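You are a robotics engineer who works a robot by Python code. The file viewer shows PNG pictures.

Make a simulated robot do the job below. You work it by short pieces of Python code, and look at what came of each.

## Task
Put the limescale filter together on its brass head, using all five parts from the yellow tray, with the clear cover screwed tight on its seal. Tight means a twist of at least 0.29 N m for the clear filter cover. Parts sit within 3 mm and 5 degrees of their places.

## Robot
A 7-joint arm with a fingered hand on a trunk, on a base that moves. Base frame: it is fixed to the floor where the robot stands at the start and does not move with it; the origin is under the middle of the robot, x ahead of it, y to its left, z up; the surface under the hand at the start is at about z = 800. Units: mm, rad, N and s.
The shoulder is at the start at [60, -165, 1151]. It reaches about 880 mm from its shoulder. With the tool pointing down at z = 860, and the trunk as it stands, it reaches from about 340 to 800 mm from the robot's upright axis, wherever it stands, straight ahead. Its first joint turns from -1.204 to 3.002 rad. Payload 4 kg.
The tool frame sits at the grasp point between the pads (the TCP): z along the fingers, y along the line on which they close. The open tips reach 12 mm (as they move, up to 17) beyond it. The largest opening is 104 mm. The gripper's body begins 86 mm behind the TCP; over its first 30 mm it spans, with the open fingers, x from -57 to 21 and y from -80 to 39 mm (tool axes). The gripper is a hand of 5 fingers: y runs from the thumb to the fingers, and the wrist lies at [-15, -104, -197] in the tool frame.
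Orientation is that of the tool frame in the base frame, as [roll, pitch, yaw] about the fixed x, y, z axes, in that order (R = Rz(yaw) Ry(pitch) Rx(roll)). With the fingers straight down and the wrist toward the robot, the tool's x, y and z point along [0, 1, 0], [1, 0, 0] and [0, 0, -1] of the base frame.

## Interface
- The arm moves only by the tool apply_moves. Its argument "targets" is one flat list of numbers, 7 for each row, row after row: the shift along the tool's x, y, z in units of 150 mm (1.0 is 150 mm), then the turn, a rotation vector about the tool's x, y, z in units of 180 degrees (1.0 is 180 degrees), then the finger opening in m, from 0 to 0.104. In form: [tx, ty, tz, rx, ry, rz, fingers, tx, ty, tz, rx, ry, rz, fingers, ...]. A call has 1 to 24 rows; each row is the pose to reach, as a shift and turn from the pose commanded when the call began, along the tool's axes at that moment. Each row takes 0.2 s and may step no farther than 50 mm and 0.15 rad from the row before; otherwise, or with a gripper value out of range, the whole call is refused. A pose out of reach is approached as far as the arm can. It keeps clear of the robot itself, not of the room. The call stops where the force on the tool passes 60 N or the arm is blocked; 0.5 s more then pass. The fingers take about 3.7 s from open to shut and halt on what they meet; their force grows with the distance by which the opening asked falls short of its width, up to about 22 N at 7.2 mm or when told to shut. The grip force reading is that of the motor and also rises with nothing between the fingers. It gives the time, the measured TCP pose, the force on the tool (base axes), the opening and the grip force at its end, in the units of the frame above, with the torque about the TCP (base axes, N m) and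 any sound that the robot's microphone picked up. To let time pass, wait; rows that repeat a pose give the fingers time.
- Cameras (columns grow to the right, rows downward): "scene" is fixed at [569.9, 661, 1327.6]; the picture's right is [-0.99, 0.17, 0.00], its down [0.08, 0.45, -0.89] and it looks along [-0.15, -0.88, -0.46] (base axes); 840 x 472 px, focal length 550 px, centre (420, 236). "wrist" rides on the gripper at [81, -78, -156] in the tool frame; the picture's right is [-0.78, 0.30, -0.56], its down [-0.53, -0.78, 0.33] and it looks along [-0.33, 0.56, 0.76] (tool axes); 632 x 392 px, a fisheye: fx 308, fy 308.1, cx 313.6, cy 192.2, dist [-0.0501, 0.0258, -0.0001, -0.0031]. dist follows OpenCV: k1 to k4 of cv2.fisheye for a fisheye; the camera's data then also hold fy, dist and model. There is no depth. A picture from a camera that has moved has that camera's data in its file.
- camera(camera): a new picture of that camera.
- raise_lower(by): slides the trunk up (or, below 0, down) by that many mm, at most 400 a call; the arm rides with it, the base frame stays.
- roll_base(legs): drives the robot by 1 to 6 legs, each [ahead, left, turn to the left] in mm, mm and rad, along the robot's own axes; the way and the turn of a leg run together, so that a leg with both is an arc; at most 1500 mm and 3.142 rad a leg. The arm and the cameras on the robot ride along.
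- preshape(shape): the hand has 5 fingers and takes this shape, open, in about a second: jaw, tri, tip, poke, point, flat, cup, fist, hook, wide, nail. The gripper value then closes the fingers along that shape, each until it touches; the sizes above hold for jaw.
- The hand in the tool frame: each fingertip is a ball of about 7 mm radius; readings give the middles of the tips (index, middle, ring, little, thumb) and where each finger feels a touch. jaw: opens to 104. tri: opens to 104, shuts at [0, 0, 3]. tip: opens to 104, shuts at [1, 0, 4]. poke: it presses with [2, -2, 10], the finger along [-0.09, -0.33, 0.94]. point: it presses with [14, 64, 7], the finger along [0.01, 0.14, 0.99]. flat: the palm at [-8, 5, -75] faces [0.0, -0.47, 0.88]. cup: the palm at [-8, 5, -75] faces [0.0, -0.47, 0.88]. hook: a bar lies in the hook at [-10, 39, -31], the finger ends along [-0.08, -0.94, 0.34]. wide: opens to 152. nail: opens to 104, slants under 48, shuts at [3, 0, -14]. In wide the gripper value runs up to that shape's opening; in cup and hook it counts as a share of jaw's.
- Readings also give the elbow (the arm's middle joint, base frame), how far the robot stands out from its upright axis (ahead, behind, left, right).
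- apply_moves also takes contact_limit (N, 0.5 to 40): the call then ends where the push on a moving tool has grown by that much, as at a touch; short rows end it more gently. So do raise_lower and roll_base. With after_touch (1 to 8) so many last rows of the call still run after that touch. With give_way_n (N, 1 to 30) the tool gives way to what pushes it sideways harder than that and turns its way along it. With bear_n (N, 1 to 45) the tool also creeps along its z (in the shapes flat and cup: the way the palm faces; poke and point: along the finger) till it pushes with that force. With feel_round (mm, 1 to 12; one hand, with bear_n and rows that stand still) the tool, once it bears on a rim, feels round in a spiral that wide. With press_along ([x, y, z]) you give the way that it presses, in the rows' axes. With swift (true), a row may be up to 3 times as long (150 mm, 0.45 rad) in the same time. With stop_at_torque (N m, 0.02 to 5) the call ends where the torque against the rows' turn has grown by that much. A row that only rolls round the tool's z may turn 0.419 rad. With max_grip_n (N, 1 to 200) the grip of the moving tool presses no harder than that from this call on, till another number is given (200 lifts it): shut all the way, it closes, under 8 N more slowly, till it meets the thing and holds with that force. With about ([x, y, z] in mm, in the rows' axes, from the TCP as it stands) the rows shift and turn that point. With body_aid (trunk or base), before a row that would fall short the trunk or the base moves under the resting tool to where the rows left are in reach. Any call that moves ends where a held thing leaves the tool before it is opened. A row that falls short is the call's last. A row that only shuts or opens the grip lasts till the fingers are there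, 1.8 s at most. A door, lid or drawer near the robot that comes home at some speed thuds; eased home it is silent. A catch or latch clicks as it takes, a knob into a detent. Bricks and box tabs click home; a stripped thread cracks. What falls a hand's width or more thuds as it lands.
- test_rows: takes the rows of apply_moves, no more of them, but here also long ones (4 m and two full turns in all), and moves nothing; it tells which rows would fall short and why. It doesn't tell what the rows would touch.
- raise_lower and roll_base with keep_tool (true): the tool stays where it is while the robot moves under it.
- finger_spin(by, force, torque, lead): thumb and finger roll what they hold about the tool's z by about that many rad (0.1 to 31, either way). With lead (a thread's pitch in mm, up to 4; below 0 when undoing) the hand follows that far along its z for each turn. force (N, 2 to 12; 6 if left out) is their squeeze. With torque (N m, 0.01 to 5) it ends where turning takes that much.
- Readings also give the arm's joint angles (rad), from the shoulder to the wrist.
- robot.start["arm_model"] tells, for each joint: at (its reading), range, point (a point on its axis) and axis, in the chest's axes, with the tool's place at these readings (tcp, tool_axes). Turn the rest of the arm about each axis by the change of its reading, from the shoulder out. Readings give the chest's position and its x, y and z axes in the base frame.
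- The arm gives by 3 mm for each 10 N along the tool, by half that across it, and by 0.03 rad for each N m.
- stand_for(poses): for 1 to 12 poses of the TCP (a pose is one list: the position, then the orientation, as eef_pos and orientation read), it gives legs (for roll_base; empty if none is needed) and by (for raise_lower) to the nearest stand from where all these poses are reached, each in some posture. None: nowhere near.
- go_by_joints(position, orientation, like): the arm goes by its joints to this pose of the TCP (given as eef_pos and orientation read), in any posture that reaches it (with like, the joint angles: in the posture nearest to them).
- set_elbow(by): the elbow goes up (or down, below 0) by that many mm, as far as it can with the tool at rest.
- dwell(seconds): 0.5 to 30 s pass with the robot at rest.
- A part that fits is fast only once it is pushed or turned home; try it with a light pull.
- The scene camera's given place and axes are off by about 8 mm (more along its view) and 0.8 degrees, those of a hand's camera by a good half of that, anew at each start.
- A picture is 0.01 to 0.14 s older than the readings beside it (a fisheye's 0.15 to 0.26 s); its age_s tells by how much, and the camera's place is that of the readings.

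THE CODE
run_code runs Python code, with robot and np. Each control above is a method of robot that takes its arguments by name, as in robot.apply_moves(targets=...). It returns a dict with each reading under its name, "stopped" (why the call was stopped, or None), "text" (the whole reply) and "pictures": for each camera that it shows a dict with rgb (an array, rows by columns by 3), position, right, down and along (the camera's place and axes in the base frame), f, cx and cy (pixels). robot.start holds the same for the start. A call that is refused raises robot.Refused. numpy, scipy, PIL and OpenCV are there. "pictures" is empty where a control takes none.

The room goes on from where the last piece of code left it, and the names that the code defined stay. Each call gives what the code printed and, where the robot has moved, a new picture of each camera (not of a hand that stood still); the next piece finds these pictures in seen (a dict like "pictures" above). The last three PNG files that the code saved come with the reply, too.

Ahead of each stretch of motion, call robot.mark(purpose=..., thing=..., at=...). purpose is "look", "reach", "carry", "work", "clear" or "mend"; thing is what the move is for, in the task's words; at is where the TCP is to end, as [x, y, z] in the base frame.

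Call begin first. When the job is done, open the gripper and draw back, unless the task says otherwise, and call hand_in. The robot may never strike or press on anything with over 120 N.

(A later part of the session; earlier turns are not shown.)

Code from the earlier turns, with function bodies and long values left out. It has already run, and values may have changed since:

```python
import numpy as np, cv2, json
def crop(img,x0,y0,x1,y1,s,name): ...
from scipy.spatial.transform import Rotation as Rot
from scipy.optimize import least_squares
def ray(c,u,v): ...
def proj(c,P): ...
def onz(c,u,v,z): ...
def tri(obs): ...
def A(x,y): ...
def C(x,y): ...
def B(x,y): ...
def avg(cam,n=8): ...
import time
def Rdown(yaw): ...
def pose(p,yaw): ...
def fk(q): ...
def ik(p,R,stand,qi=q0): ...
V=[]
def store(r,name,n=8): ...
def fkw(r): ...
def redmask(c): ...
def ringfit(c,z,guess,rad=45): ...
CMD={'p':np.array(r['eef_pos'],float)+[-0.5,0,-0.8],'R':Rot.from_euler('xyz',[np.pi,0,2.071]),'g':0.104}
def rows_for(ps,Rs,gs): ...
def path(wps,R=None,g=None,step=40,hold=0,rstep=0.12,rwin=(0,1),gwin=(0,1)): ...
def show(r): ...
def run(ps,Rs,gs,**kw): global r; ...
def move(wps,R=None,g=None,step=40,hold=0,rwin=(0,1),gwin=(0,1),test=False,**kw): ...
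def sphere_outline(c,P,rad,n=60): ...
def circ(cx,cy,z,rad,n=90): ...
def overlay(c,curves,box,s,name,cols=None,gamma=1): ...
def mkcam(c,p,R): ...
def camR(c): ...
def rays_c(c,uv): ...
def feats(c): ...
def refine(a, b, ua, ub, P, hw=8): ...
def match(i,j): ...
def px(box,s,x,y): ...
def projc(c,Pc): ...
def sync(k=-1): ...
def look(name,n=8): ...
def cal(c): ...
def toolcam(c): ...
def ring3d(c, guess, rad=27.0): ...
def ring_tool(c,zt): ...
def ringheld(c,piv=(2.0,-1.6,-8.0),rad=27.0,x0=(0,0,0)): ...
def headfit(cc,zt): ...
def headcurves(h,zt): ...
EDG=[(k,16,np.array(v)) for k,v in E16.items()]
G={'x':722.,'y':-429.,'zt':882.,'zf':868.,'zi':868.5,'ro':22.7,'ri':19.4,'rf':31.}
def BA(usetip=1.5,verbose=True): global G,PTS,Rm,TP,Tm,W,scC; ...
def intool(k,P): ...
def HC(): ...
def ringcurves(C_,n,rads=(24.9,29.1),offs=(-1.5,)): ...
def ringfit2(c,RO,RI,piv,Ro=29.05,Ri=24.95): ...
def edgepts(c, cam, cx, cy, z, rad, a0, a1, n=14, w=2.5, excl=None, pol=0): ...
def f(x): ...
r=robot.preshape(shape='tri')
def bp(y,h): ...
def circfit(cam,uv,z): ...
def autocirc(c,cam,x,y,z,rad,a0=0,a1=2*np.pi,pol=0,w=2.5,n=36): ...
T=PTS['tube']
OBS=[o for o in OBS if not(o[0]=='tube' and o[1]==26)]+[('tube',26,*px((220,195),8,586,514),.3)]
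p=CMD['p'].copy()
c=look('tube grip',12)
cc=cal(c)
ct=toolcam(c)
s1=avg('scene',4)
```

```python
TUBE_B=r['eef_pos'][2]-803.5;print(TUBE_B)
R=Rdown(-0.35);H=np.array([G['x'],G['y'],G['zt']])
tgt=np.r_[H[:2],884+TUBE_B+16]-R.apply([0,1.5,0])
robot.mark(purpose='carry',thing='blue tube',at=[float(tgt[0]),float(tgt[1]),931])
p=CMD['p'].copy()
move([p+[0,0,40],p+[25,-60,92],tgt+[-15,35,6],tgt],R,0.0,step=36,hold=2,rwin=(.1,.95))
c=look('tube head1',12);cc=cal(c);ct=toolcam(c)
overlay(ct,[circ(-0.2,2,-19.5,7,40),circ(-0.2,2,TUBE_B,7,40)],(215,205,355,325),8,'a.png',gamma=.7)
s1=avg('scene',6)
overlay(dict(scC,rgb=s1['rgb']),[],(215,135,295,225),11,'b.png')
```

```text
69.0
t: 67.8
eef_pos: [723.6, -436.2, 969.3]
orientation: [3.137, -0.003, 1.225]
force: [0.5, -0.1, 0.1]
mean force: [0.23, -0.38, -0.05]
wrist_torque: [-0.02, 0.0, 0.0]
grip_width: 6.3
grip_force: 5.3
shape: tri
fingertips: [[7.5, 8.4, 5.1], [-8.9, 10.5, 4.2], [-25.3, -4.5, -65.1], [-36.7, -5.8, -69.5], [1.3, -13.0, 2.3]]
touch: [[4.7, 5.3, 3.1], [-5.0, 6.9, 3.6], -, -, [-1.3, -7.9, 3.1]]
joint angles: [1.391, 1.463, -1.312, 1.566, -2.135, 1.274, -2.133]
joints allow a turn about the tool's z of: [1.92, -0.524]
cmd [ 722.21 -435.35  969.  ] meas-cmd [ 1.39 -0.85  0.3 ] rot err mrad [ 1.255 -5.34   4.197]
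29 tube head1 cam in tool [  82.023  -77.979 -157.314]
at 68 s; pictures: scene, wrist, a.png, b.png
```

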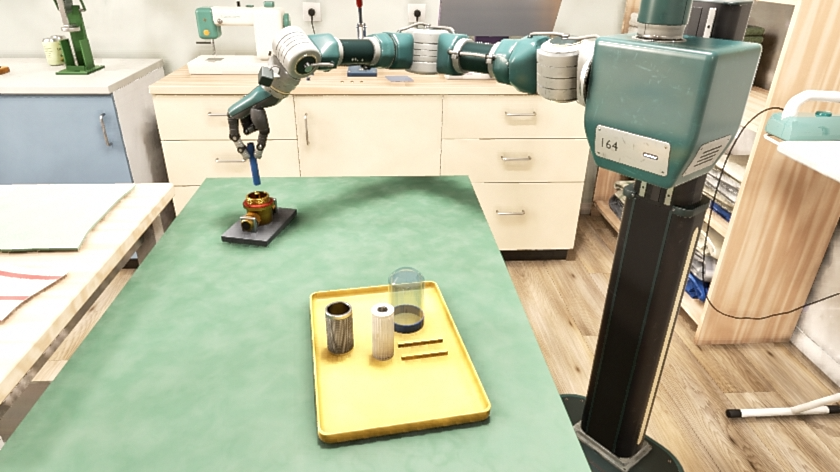

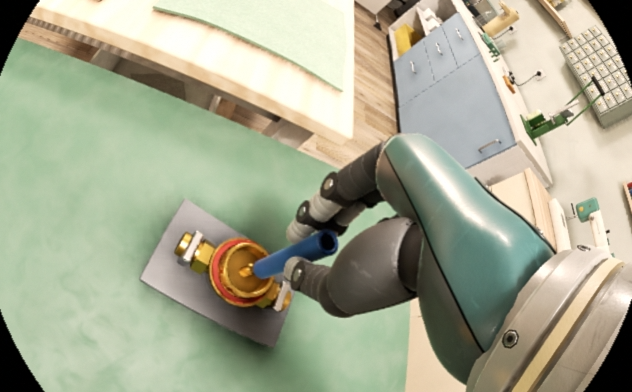

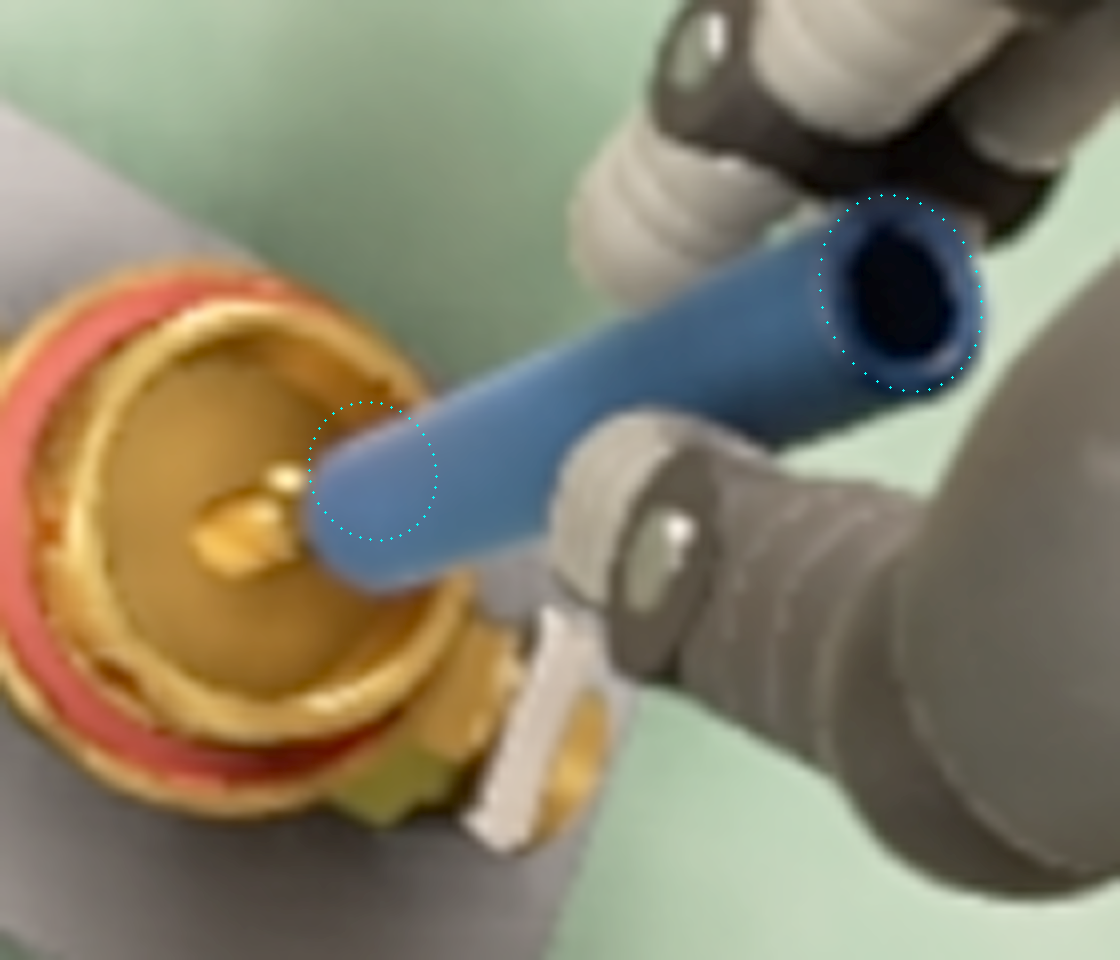

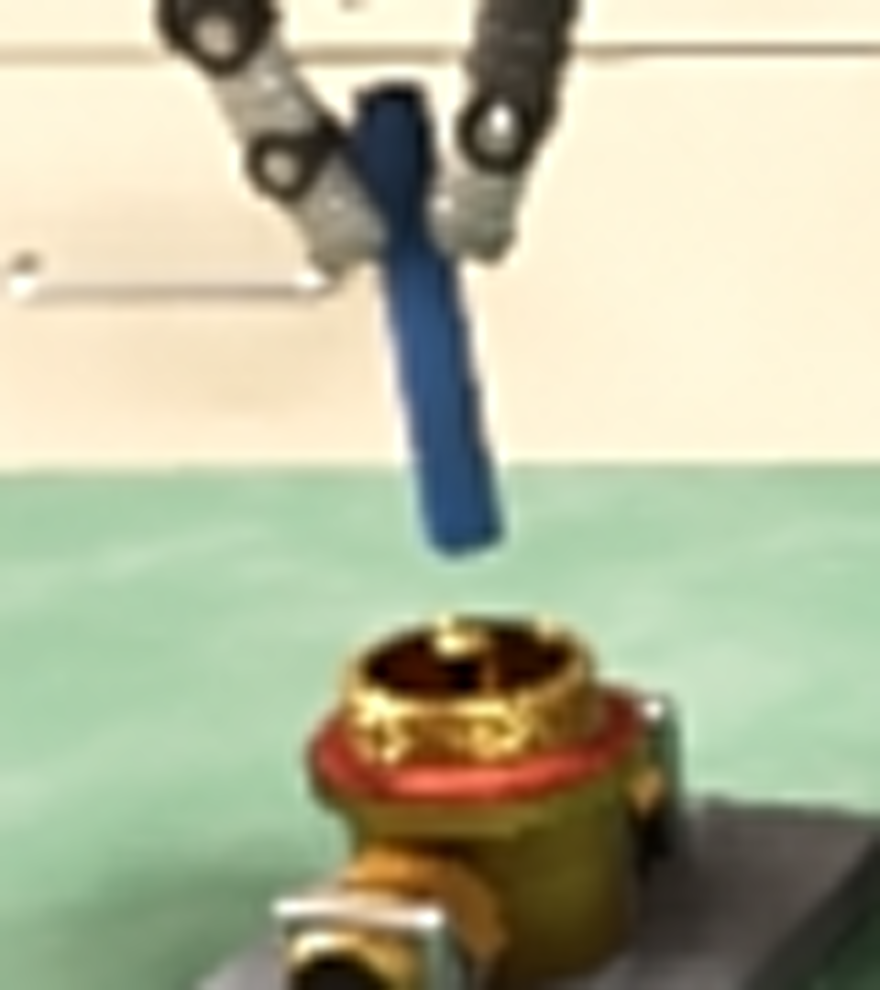

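```python
overlay(c,[],(130,190,260,320),8,'a.png',gamma=.8)
overlay(cc,[],(200,225,290,315),12,'b.png',gamma=.9)
for i,j in [(16,29),(17,29),(20,29),(25,29),(26,29),(0,29)]: print(i,j,len(match(i,j)),end='; ')
```

```text
16 29 0; 17 29 132; 20 29 84; 25 29 96; 26 29 39; 0 29 54;
at 68 s; pictures: a.png, b.png
```

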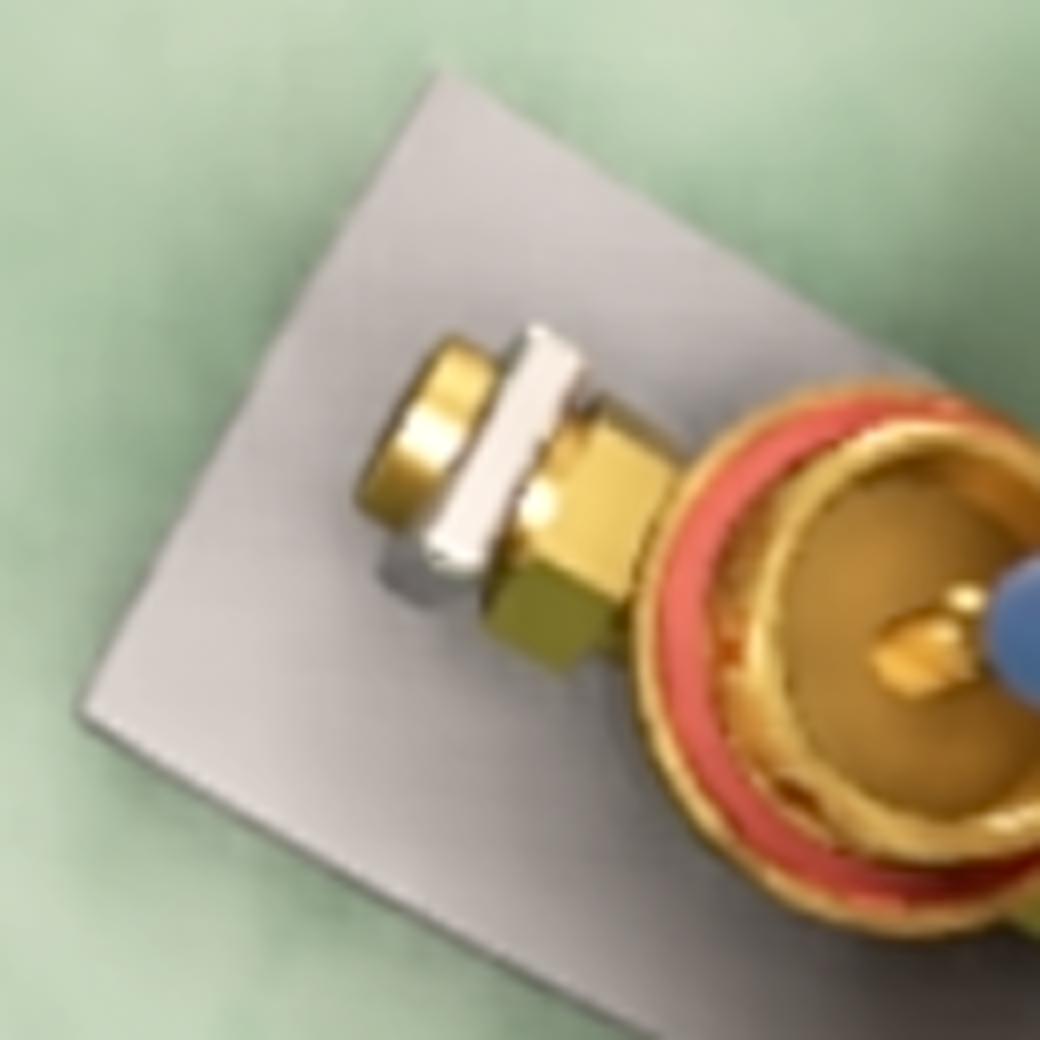

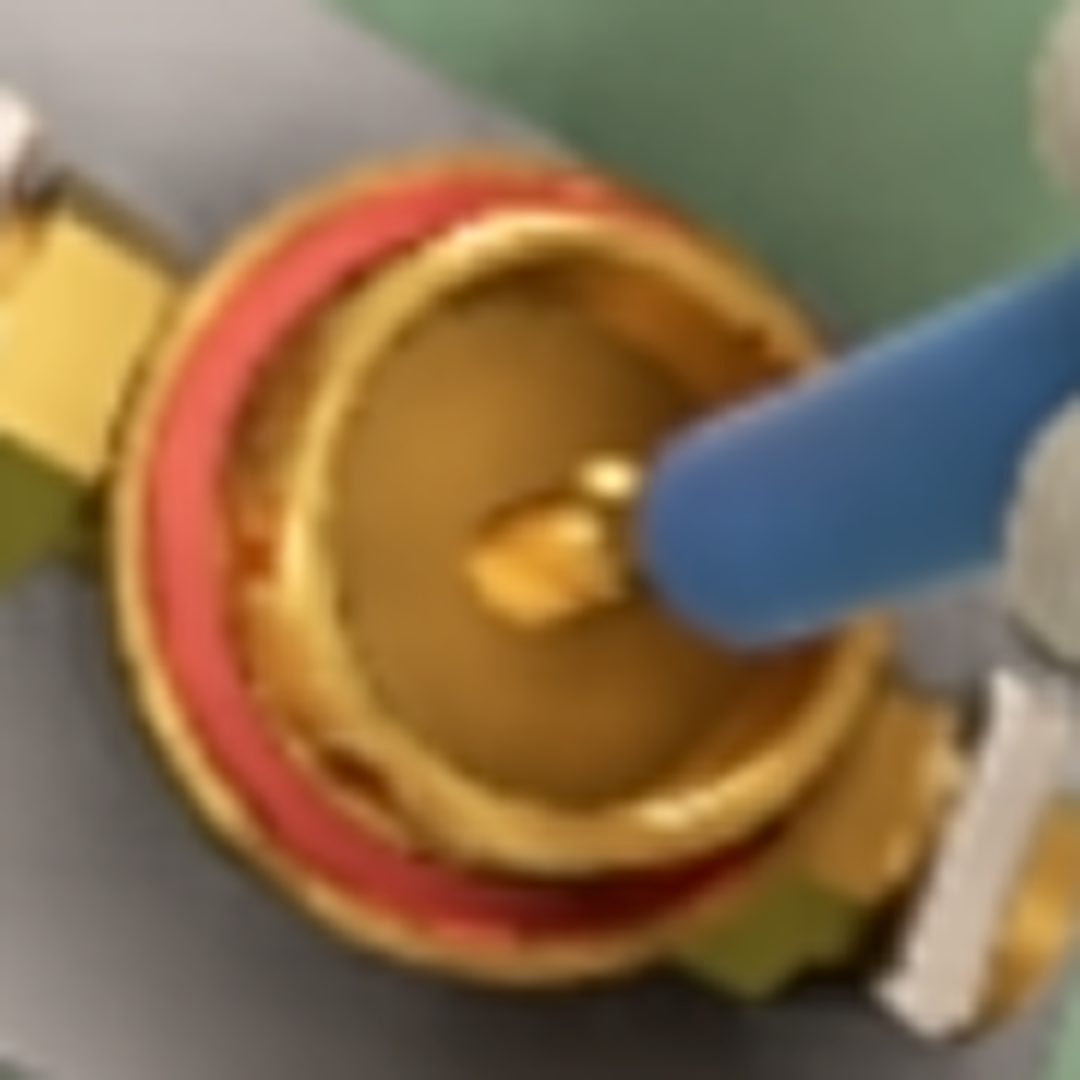

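```python
for n,b in [('plA',(443,62)),('plB',(82,712)),('h1',(600,418)),('h2',(532,553)),('h3',(622,602)),('h4',(482,628)),('h5',(562,678))]:
    OBS.append((n,29,*px((130,190),8,*b),.5))
for k,v in {'fl':[(500,147),(400,157),(300,197),(220,260),(160,345),(112,500),(118,620),(165,750),(240,860),(350,940),(480,980),(600,975)],'in':[(550,260),(470,270),(400,312),(350,390),(332,500),(342,600),(385,710),(460,780),(560,812),(660,798),(760,752),(830,675),(640,272),(720,315)]}.items():
    EDG.append((k,29,np.array([px((200,225),12,*p) for p in v])))
BA()
def axis_from(c,top_uv,zt,bot_edge,zb,rad):
    ct=toolcam(c);A_=onz(ct,*top_uv,zt);P=np.array([onz(ct,*p,zb)[:2] for p in bot_edge])
    s=least_squares(lambda x:np.linalg.norm(P-x,axis=1)-rad,A_[:2]);return A_,np.r_[s.x,zb],s.fun
bot=[px((200,225),12,*p) for p in [(690,428),(652,465),(638,520),(650,580),(690,630),(745,650)]]
A_,B_,e=axis_from(c,px((215,205),8,899,290),TUBE_B-88.5,bot,TUBE_B,7.3);print(A_,B_,e)
Aw,Bw=[TP[29][0]+TP[29][1].apply(q) for q in (A_,B_)];print(Aw,Bw,np.degrees((Aw-Bw)[:2]/88.5))
print('spigot in tool',intool(29,[G['x'],G['y'],G['zt']+6]))
overlay(W[29],HC()+[circ(*Bw,7.3,40),circ(G['x'],G['y'],G['zi'],4.3,30)],(200,225,290,315),12,'a.png',gamma=.9)
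overlay(dict(scC,rgb=s1['rgb']),HC()+[circ(*Bw,7.3,20),circ(*Aw,7.3,20)],(215,135,295,225),11,'b.png')
```

```text
mount [-4.247  5.48   2.428 -4.344 -0.682  2.63 ] sd [0.461 0.474 0.784 1.261 1.226 1.355] nominal [-0.226  0.136  0.321 -0.512 -0.538  0.205] 
scene [ 2.864  3.966  6.026 -1.825  8.524 -8.44 ]
views [[17.   0.1 -0.4 -0.3  0.9  0.5  0.2]
 [18.   0.4  0.6  0.   0.6 -0.7  1. ]
 [19.  -0.4  0.  -1.1  0.8  0.5  0.2]
 [20.   1.2 -0.8 -1.  -0.1  0.2 -2.3]
 [25.  -0.8 -0.5  0.3 -3.5 -0.4  0.8]
 [26.  -0.   1.  -0.6 -0.9 -2.3 -0.6]
 [27.   0.   0.1 -0.1 -0.  -0.  -0.4]
 [29.  -0.1  0.8  0.7  0.8  0.3  0.1]]
rms 0.82 0.56 0.57 1.06 tips [ 0.5  0.5 -0.8  0.4  0.7 -0.2 -0.   0.2 -1.   0.7  0.5  0.9  0.7  0.1 -0.1  0.2  0.5 -1. ]
cart [512.24  25.17 883.06] [0.51 0.49 1.16]
mesh [573.13   1.94 874.62] [0.61 0.49 1.15]
plA [ 798.75 -379.2   813.89] [0.94 0.77 1.89]
plB [ 705.95 -344.3   812.69] [0.48 0.61 1.83]
ring [532.47 130.71 806.38] [0.55 0.55 1.08]
tube [557.15 -80.29 891.41] [0.62 0.68 1.26]
{'x': (723.7, 0.45), 'y': (-435.88, 0.81), 'zt': (875.47, 1.23), 'zf': (861.02, 1.3), 'zi': (861.5, 1.32), 'ro': (23.59, 0.2), 'ri': (20.36, 0.13), 'rf': (32.44, 0.19)}
[  0.12    2.054 -19.5  ] [-1.775 -2.445 69.   ] [ 0.443  0.133 -0.187 -0.163  0.128  0.429]
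[ 725.38  -436.064  989.551] [ 720.917 -436.16   901.029] [2.889 0.062]
spigot in tool [-0.635  0.003 88.576]
at 68 s; pictures: a.png, b.png
```

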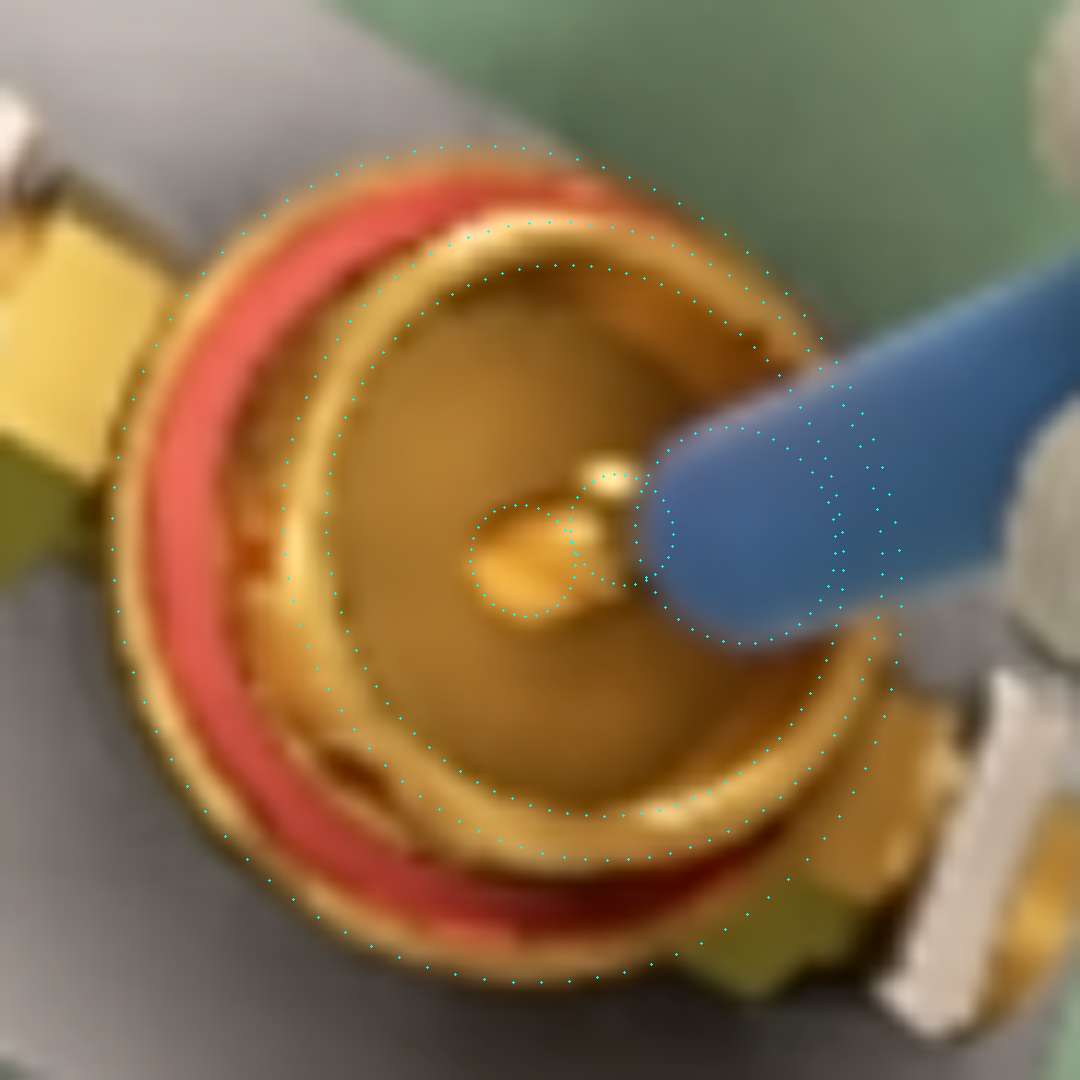

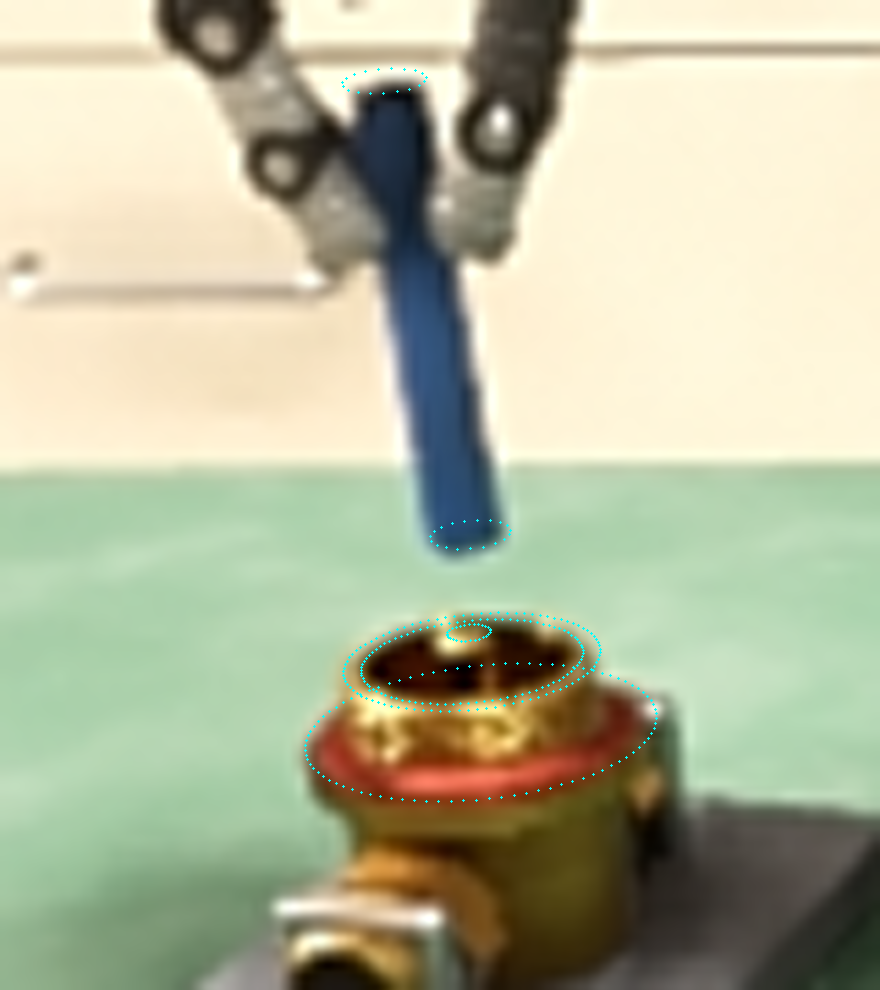

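```python
def correct(k,B_,goal,dR):
    # new commanded pose that takes tool point B_ to goal, with the world turn dR
    p,R=TP[k];Rn=dR*R;pn=np.array(goal)-Rn.apply(B_)
    return CMD['p']+(pn-p),dR*CMD['R']
H=np.array([G['x'],G['y'],G['zt']])
pn,Rn=correct(29,B_,H+[0,0,6+5],Rot.from_rotvec([0,-np.radians(2.3),0]))
move([pn],Rn,step=7,hold=2)
c=look('tube head2',12)
def track(k,ref,names=('plA','plB','h1','h2','h3','h4','h5')):
    # carry the named points from view ref into view k by patch alignment
    a=W[ref];b=cal(V[k]);out=[]
    for n in names:
        ua=[o[2:4] for o in OBS if o[0]==n and o[1]==ref]
        if not ua: continue
        ua=np.array(ua[0]);ub=proj(b,PTS[n])[0]+(ua-proj(a,PTS[n])[0])
        for _ in range(2):
            q=refine(a,b,ua,ub,PTS[n],hw=6)
            if q is not None: ub=q
        if q is not None: out.append((n,k,*ub,.5))
    OBS.extend(out);print('tracked',[o[0] for o in out])
track(30,29);print(len(match(25,30)),len(match(17,30)))
BA(verbose=False)
print('spigot in tool',intool(30,H+[0,0,6]))
Aw,Bw=[TP[30][0]+TP[30][1].apply(q) for q in (A_,B_)];print(Aw,Bw,Bw-H)
overlay(W[30],HC()+[circ(*Bw,7.3,40),circ(G['x'],G['y'],G['zi'],4.3,30)],(205,220,295,310),12,'a.png',gamma=.9)
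s1=avg('scene',6)
overlay(dict(scC,rgb=s1['rgb']),HC()+[circ(*Bw,7.3,20),circ(*Aw,7.3,20)],(215,135,295,225),11,'b.png')
```

```text
t: 68.9
eef_pos: [723.2, -434.2, 956.3]
orientation: [3.103, -0.019, 1.224]
force: [0.2, 0.8, -0.5]
mean force: [-0.08, -0.05, -0.16]
wrist_torque: [0.0, -0.02, 0.02]
grip_width: 6.0
grip_force: 5.1
shape: tri
fingertips: [[7.5, 8.4, 5.1], [-8.9, 10.5, 4.2], [-25.0, -3.9, -63.7], [-36.7, -5.8, -69.5], [-0.5, -12.8, 2.7]]
touch: [[5.1, 5.2, 4.6], [-5.2, 6.6, 3.9], -, -, [-1.0, -7.9, 2.8]]
joint angles: [1.356, 1.485, -1.33, 1.604, -2.171, 1.21, -2.072]
joints allow a turn about the tool's z of: [2.094, -0.524]
cmd [ 722.218 -435.071  954.485] meas-cmd [0.982 0.871 1.815] rot err mrad [ 4.623 -2.616  2.93 ]
30 tube head2 cam in tool [  80.252  -77.781 -154.319]
tracked ['plA', 'plB', 'h1', 'h2', 'h3']
96 139
mount [-4.164  5.31   2.226 -4.061 -0.781  2.049] sd [0.456 0.464 0.772 1.254 1.212 1.334] nominal [-0.269  0.156  0.38  -0.562 -0.467  0.128] 
scene [ 2.513  4.134  6.361 -1.967  8.26  -8.402]
cart [512.09  25.27 883.23] [0.51 0.49 1.16]
mesh [573.     2.07 874.82] [0.6  0.49 1.15]
plA [ 798.63 -378.7   814.42] [0.87 0.71 1.8 ]
plB [ 705.96 -344.19  812.65] [0.46 0.58 1.75]
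ring [532.3  130.83 806.54] [0.55 0.54 1.07]
tube [557.06 -80.17 891.61] [0.62 0.67 1.25]
{'x': (723.74, 0.43), 'y': (-435.57, 0.77), 'zt': (875.76, 1.2), 'zf': (861.31, 1.26), 'zi': (861.8, 1.28), 'ro': (23.58, 0.2), 'ri': (20.35, 0.12), 'rf': (32.43, 0.18)}
spigot in tool [-1.645 -1.467 74.578]
[ 723.588 -435.755  975.627] [ 722.497 -435.689  886.999] [-1.2    0.191 11.533]
at 69 s; pictures: scene, wrist, a.png, b.png
```

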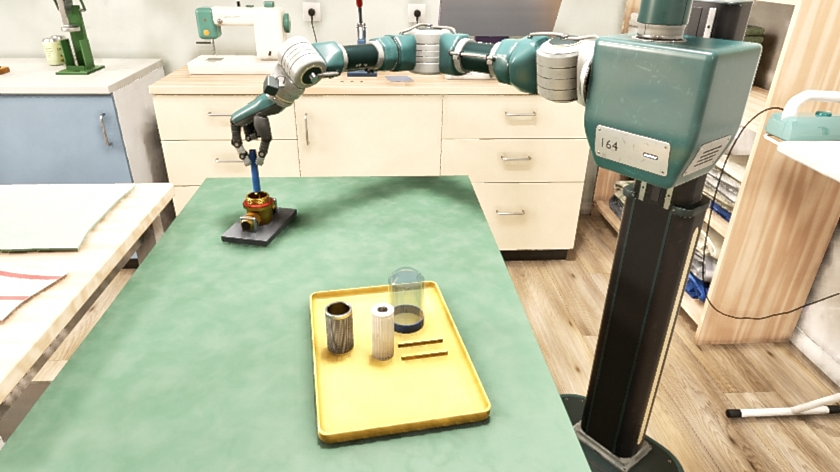

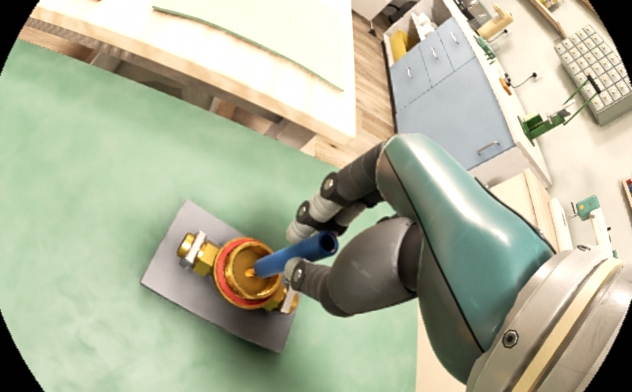

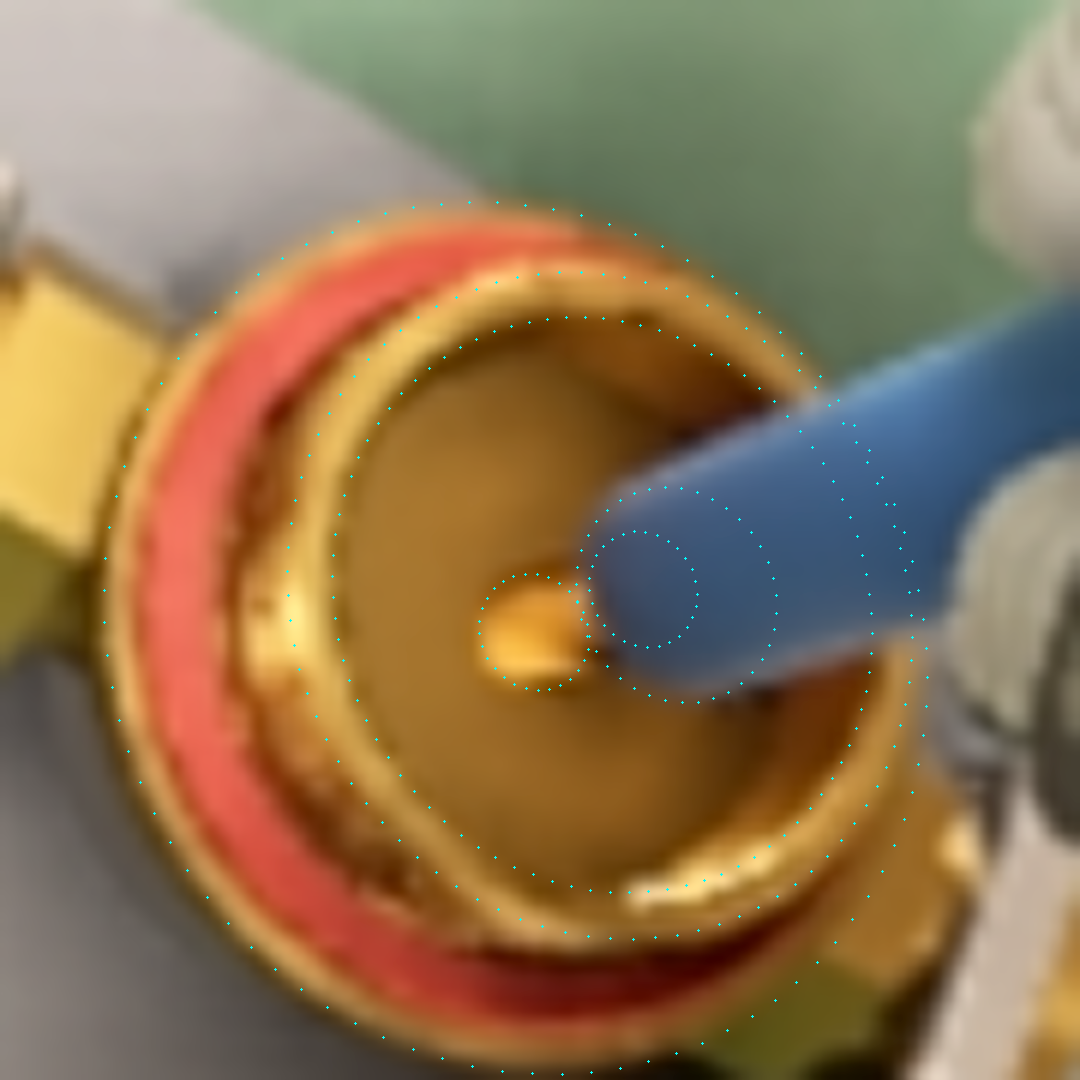

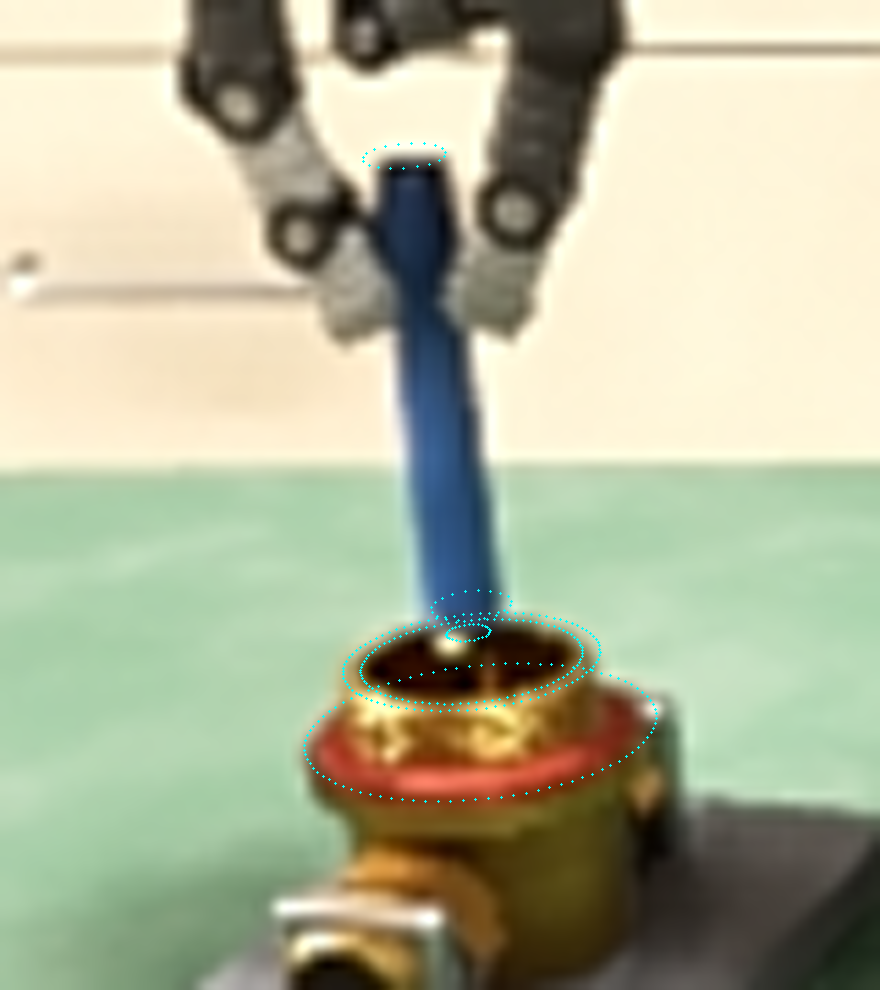

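```python
p=CMD['p']+[0.6,-0.2,0]
zs=[2,4,6,8,11,15,19,23,26,29]
run([p-[0,0,z] for z in zs],[CMD['R']]*len(zs),[0.0]*len(zs),contact_limit=2.5)
c=look('tube in',12);cc=cal(c)
print('bottom z',r['eef_pos'][2]-TUBE_B)
overlay(cc,HC()+[circ(G['x'],G['y'],G['zi'],7.3,30)],(215,205,355,325),8,'a.png',gamma=.8)
s1=avg('scene',6)
overlay(dict(scC,rgb=s1['rgb']),[circ(G['x'],G['y'],G['zi']+87,7.3,20)],(215,135,295,225),11,'b.png')
```

```text
t: 71.6
eef_pos: [724.2, -433.9, 929.4]
orientation: [3.103, -0.019, 1.224]
force: [0.3, -0.7, 0.5]
wrist_torque: [0.02, 0.04, 0.02]
grip_width: 6.5
grip_force: 6.0
shape: tri
fingertips: [[7.5, 8.4, 5.1], [-8.9, 10.5, 4.2], [-24.7, -5.6, -64.4], [-36.7, -5.8, -69.5], [-0.5, -12.8, 2.7]]
touch: [[4.1, 4.8, 3.6], [-5.5, 5.5, 3.8], -, -, [-0.7, -7.2, 3.5]]
joint angles: [1.307, 1.478, -1.354, 1.588, -2.192, 1.147, -2.035]
joints allow a turn about the tool's z of: [2.094, -0.524]
stopped in row 10: the force on the tool changed by as much as was asked; the commanded pose now lies on the row's line, as far along as the tool got
cmd [ 724.2 -433.9  929.4] meas-cmd [0. 0. 0.] rot err mrad [ 4.623 -2.616  2.93 ]
31 tube in cam in tool [  80.453  -76.949 -155.484]
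bottom z 860.4
at 72 s; pictures: scene, wrist, a.png, b.png
```

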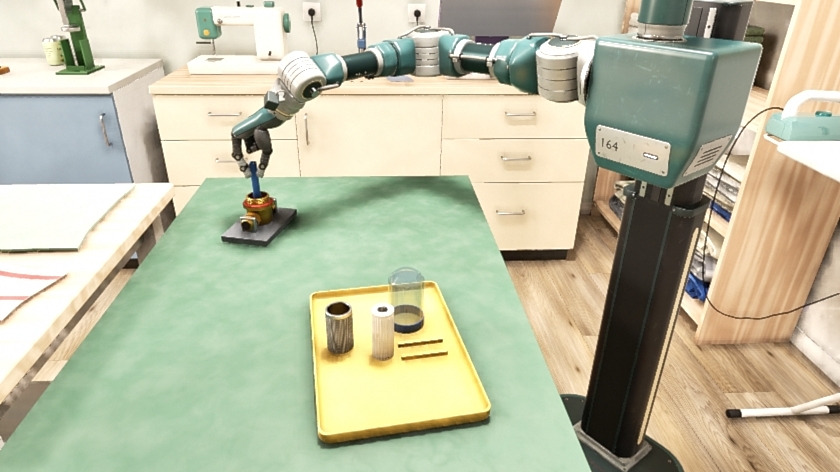

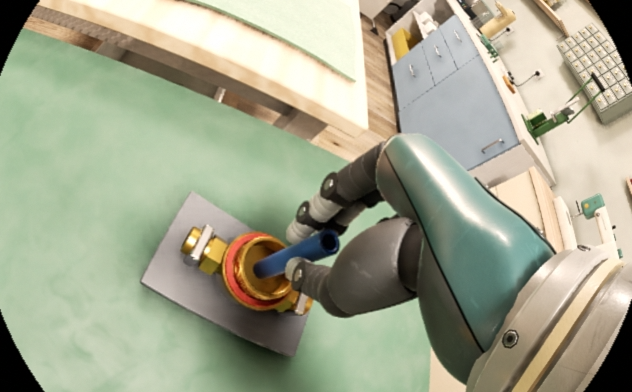

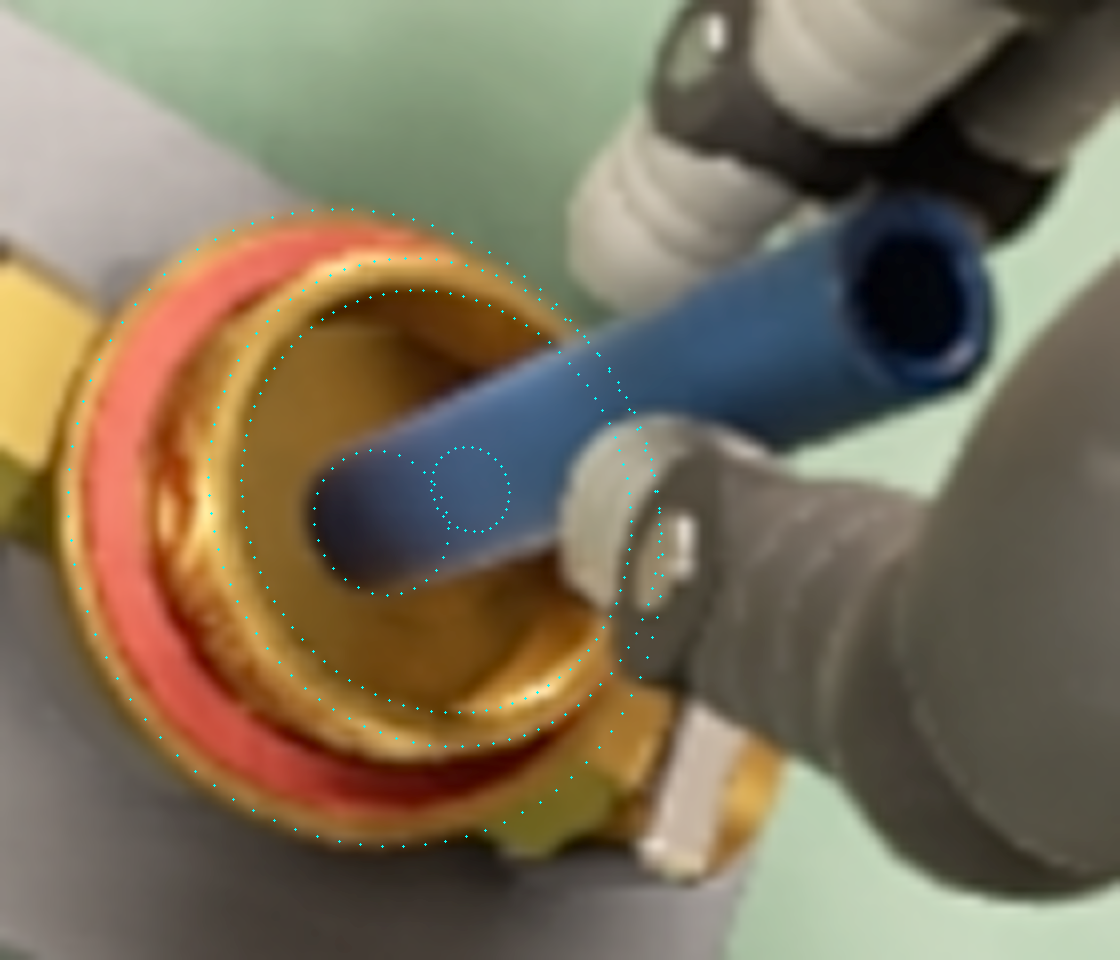

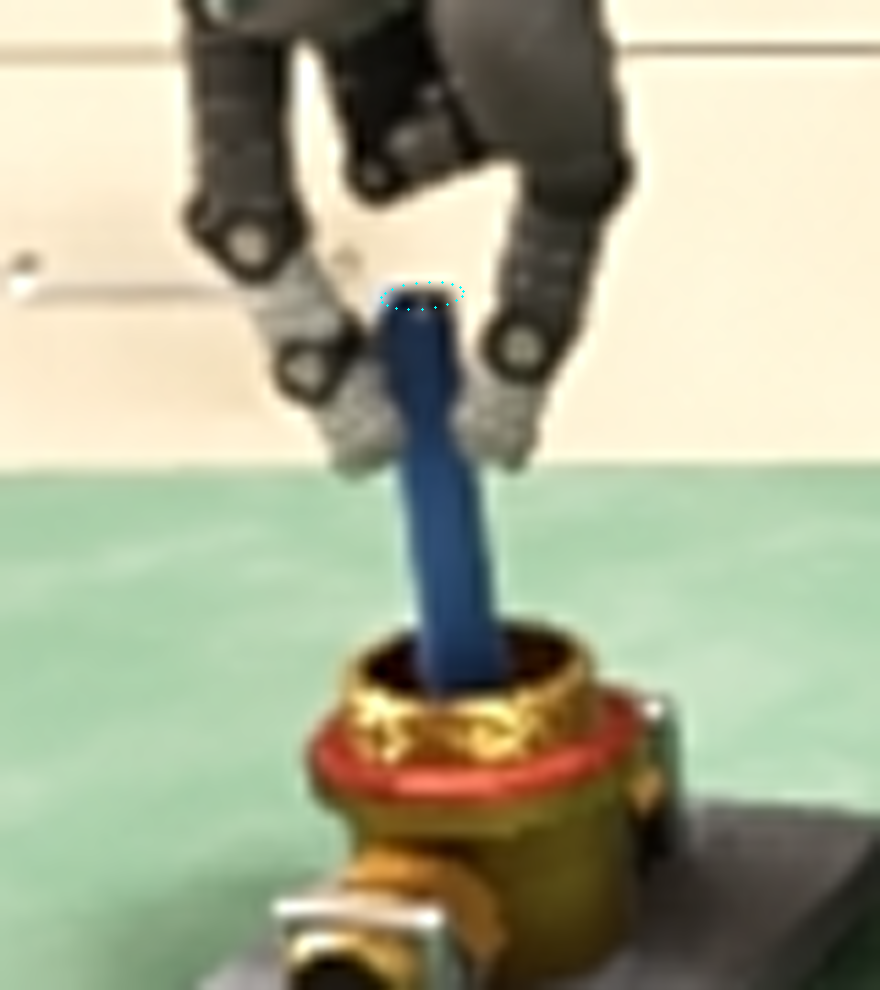

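```python
robot.mark(purpose='clear',thing='blue tube',at=[723,-434,975])
p=CMD['p'].copy()
run([p],[CMD['R']],[0.030])
move([p+[-1,0,46]],Rdown(-0.35),0.046,step=22,hold=1)
c=look('tube set',12);cc=cal(c)
track(32,29);print(len(match(25,32)),len(match(17,32)))
overlay(cc,HC()+[circ(G['x'],G['y'],G['zi'],7.3,30),circ(G['x'],G['y'],G['zi']+88,7.3,30)],(200,215,330,325),8,'a.png',gamma=.8)
```

```text
t: 73.5
eef_pos: [724.0, -433.4, 929.0]
orientation: [3.103, -0.019, 1.224]
force: [0.4, 0.0, -0.3]
mean force: [-0.2, -0.12, 0.44]
wrist_torque: [0.01, 0.0, -0.03]
grip_width: 27.3
grip_force: 0.0
shape: tri
fingertips: [[8.8, 21.5, 5.4], [-9.3, 22.0, 3.5], [-24.9, -6.9, -55.4], [-37.5, -7.8, -62.1], [0.0, -22.6, 3.4]]
joint angles: [1.307, 1.478, -1.354, 1.592, -2.194, 1.148, -2.032]
joints allow a turn about the tool's z of: [2.094, -0.524]
cmd [ 724.2 -433.9  929.4] meas-cmd [-0.2  0.5 -0.4] rot err mrad [ 4.623 -2.616  2.93 ]
t: 74.6
eef_pos: [723.2, -435.1, 973.7]
orientation: [3.135, -0.004, 1.225]
force: [-0.2, 0.6, -0.5]
wrist_torque: [0.0, 0.0, 0.05]
grip_width: 42.9
grip_force: 0.1
shape: tri
fingertips: [[8.8, 29.8, 5.5], [-8.6, 30.0, 4.0], [-25.0, -6.2, -55.4], [-37.5, -7.8, -62.1], [0.1, -31.3, 2.7]]
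joint angles: [1.375, 1.463, -1.285, 1.567, -2.136, 1.283, -2.136]
joints allow a turn about the tool's z of: [1.92, -0.524]
cmd [ 723.2 -433.9  975.4] meas-cmd [ 0.  -1.2 -1.7] rot err mrad [ 1.513 -7.561  4.19 ]
32 tube set cam in tool [  82.112  -77.55  -155.387]
tracked ['plA', 'plB', 'h1', 'h2', 'h3', 'h4', 'h5']
101 137
at 75 s; pictures: scene, wrist, a.png
```

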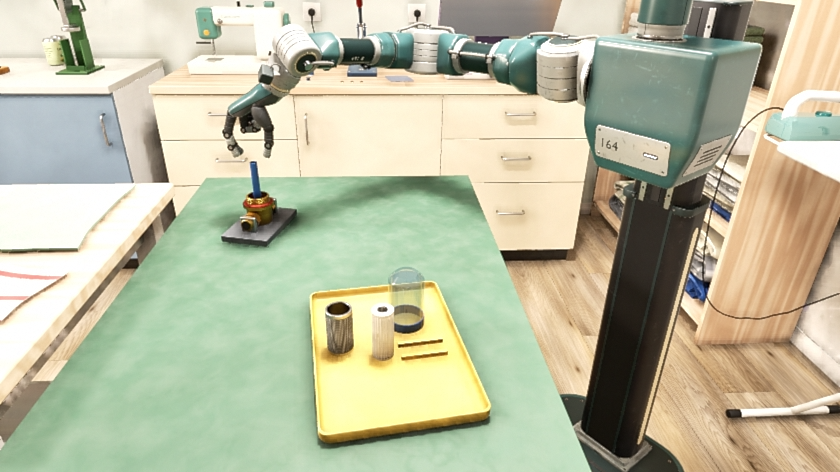

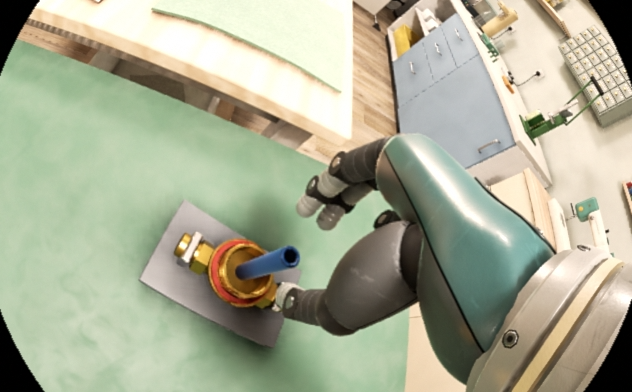

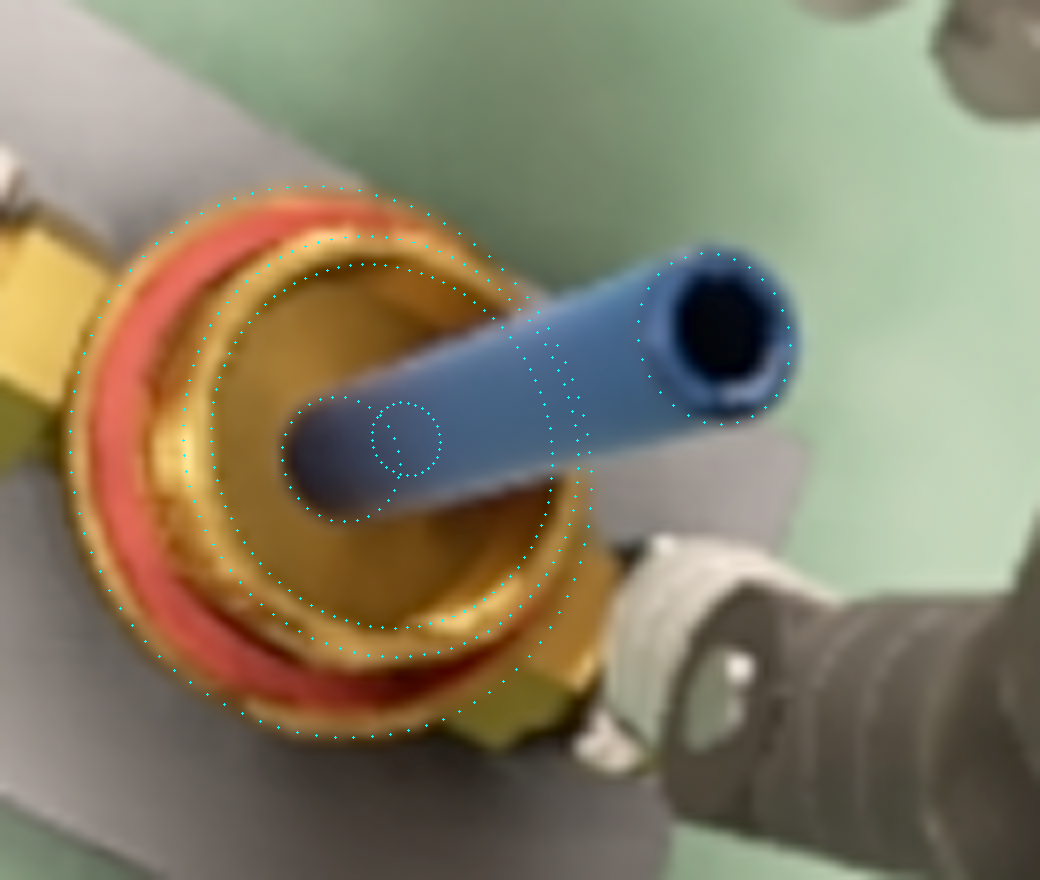

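```python
BA(verbose=False)
TT=onz(W[32],*px((200,215),8,721,328),G['zi']+88);print('tube top',TT, TT-[G['x'],G['y'],0])
P=PTS['cart'];R=Rdown(0.5)
robot.mark(purpose='reach',thing='white cartridge',at=[float(P[0]),float(P[1]),868])
tg=np.r_[P[:2],908]-R.apply([0,1,0])
move([[690,-370,980],[535,-20,945],tg],R,0.052,step=42,hold=1,gwin=(0,.5))
c=look('cart hover',12);cc=cal(c);ct=toolcam(c)
zt=r['eef_pos'][2]-P[2]
x1=autocirc(c,ct,0,1,zt,7.7,pol=1,w=4);x2=autocirc(c,ct,*x1[0][:2],zt,16,pol=-1);print(zt,x1,x2)
overlay(ct,[circ(*x1[0][:2],zt,16,50),circ(*x1[0][:2],zt,7.7,30),circ(*x1[0][:2],zt+79.7,16,50)],(210,190,350,330),7,'a.png')
```

```text
mount [-4.21   5.205  2.3   -3.665 -0.575  1.809] sd [0.454 0.459 0.769 1.254 1.198 1.322] nominal [-0.221  0.186  0.383 -0.608 -0.46   0.191] 
scene [ 2.592  3.913  7.046 -2.766  8.314 -9.103]
cart [512.06  25.18 883.19] [0.5  0.49 1.15]
mesh [573.02   2.   874.73] [0.6  0.49 1.15]
plA [ 799.01 -378.88  813.73] [0.81 0.68 1.72]
plB [ 705.9  -344.26  812.2 ] [0.45 0.56 1.68]
ring [532.27 130.75 806.45] [0.54 0.54 1.07]
tube [557.12 -80.29 891.49] [0.62 0.67 1.24]
{'x': (723.79, 0.42), 'y': (-435.77, 0.74), 'zt': (875.47, 1.17), 'zf': (861.01, 1.23), 'zi': (861.5, 1.24), 'ro': (23.63, 0.2), 'ri': (20.39, 0.12), 'rf': (32.5, 0.17)}
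tube top [ 724.682 -436.6    949.499] [  0.897  -0.828 949.499]
t: 78.3
eef_pos: [509.2, 22.9, 906.7]
orientation: [3.141, 0.002, 2.068]
force: [0.2, 0.8, -0.3]
wrist_torque: [0.0, 0.0, -0.01]
grip_width: 51.1
grip_force: 0.2
shape: tri
fingertips: [[8.7, 31.8, 4.1], [-7.7, 32.7, 4.5], [-25.0, -6.2, -55.4], [-37.5, -7.8, -62.1], [0.6, -33.6, 3.4]]
joint angles: [1.325, 0.693, -1.408, 1.97, -2.365, 1.452, -1.866]
joints allow a turn about the tool's z of: [5.236, -0.873]
cmd [511.185  24.7   908.   ] meas-cmd [-1.985 -1.8   -1.3  ] rot err mrad [-1.473 -1.477 -2.796]
33 cart hover cam in tool [  82.396  -76.422 -156.71 ]
23.506787534258933 (array([-0.125,  2.644,  7.96 ]), 0.29, 36) (array([-0.163,  2.693, 15.586]), 0.53, 31)
at 78 s; pictures: scene, wrist, a.png
```

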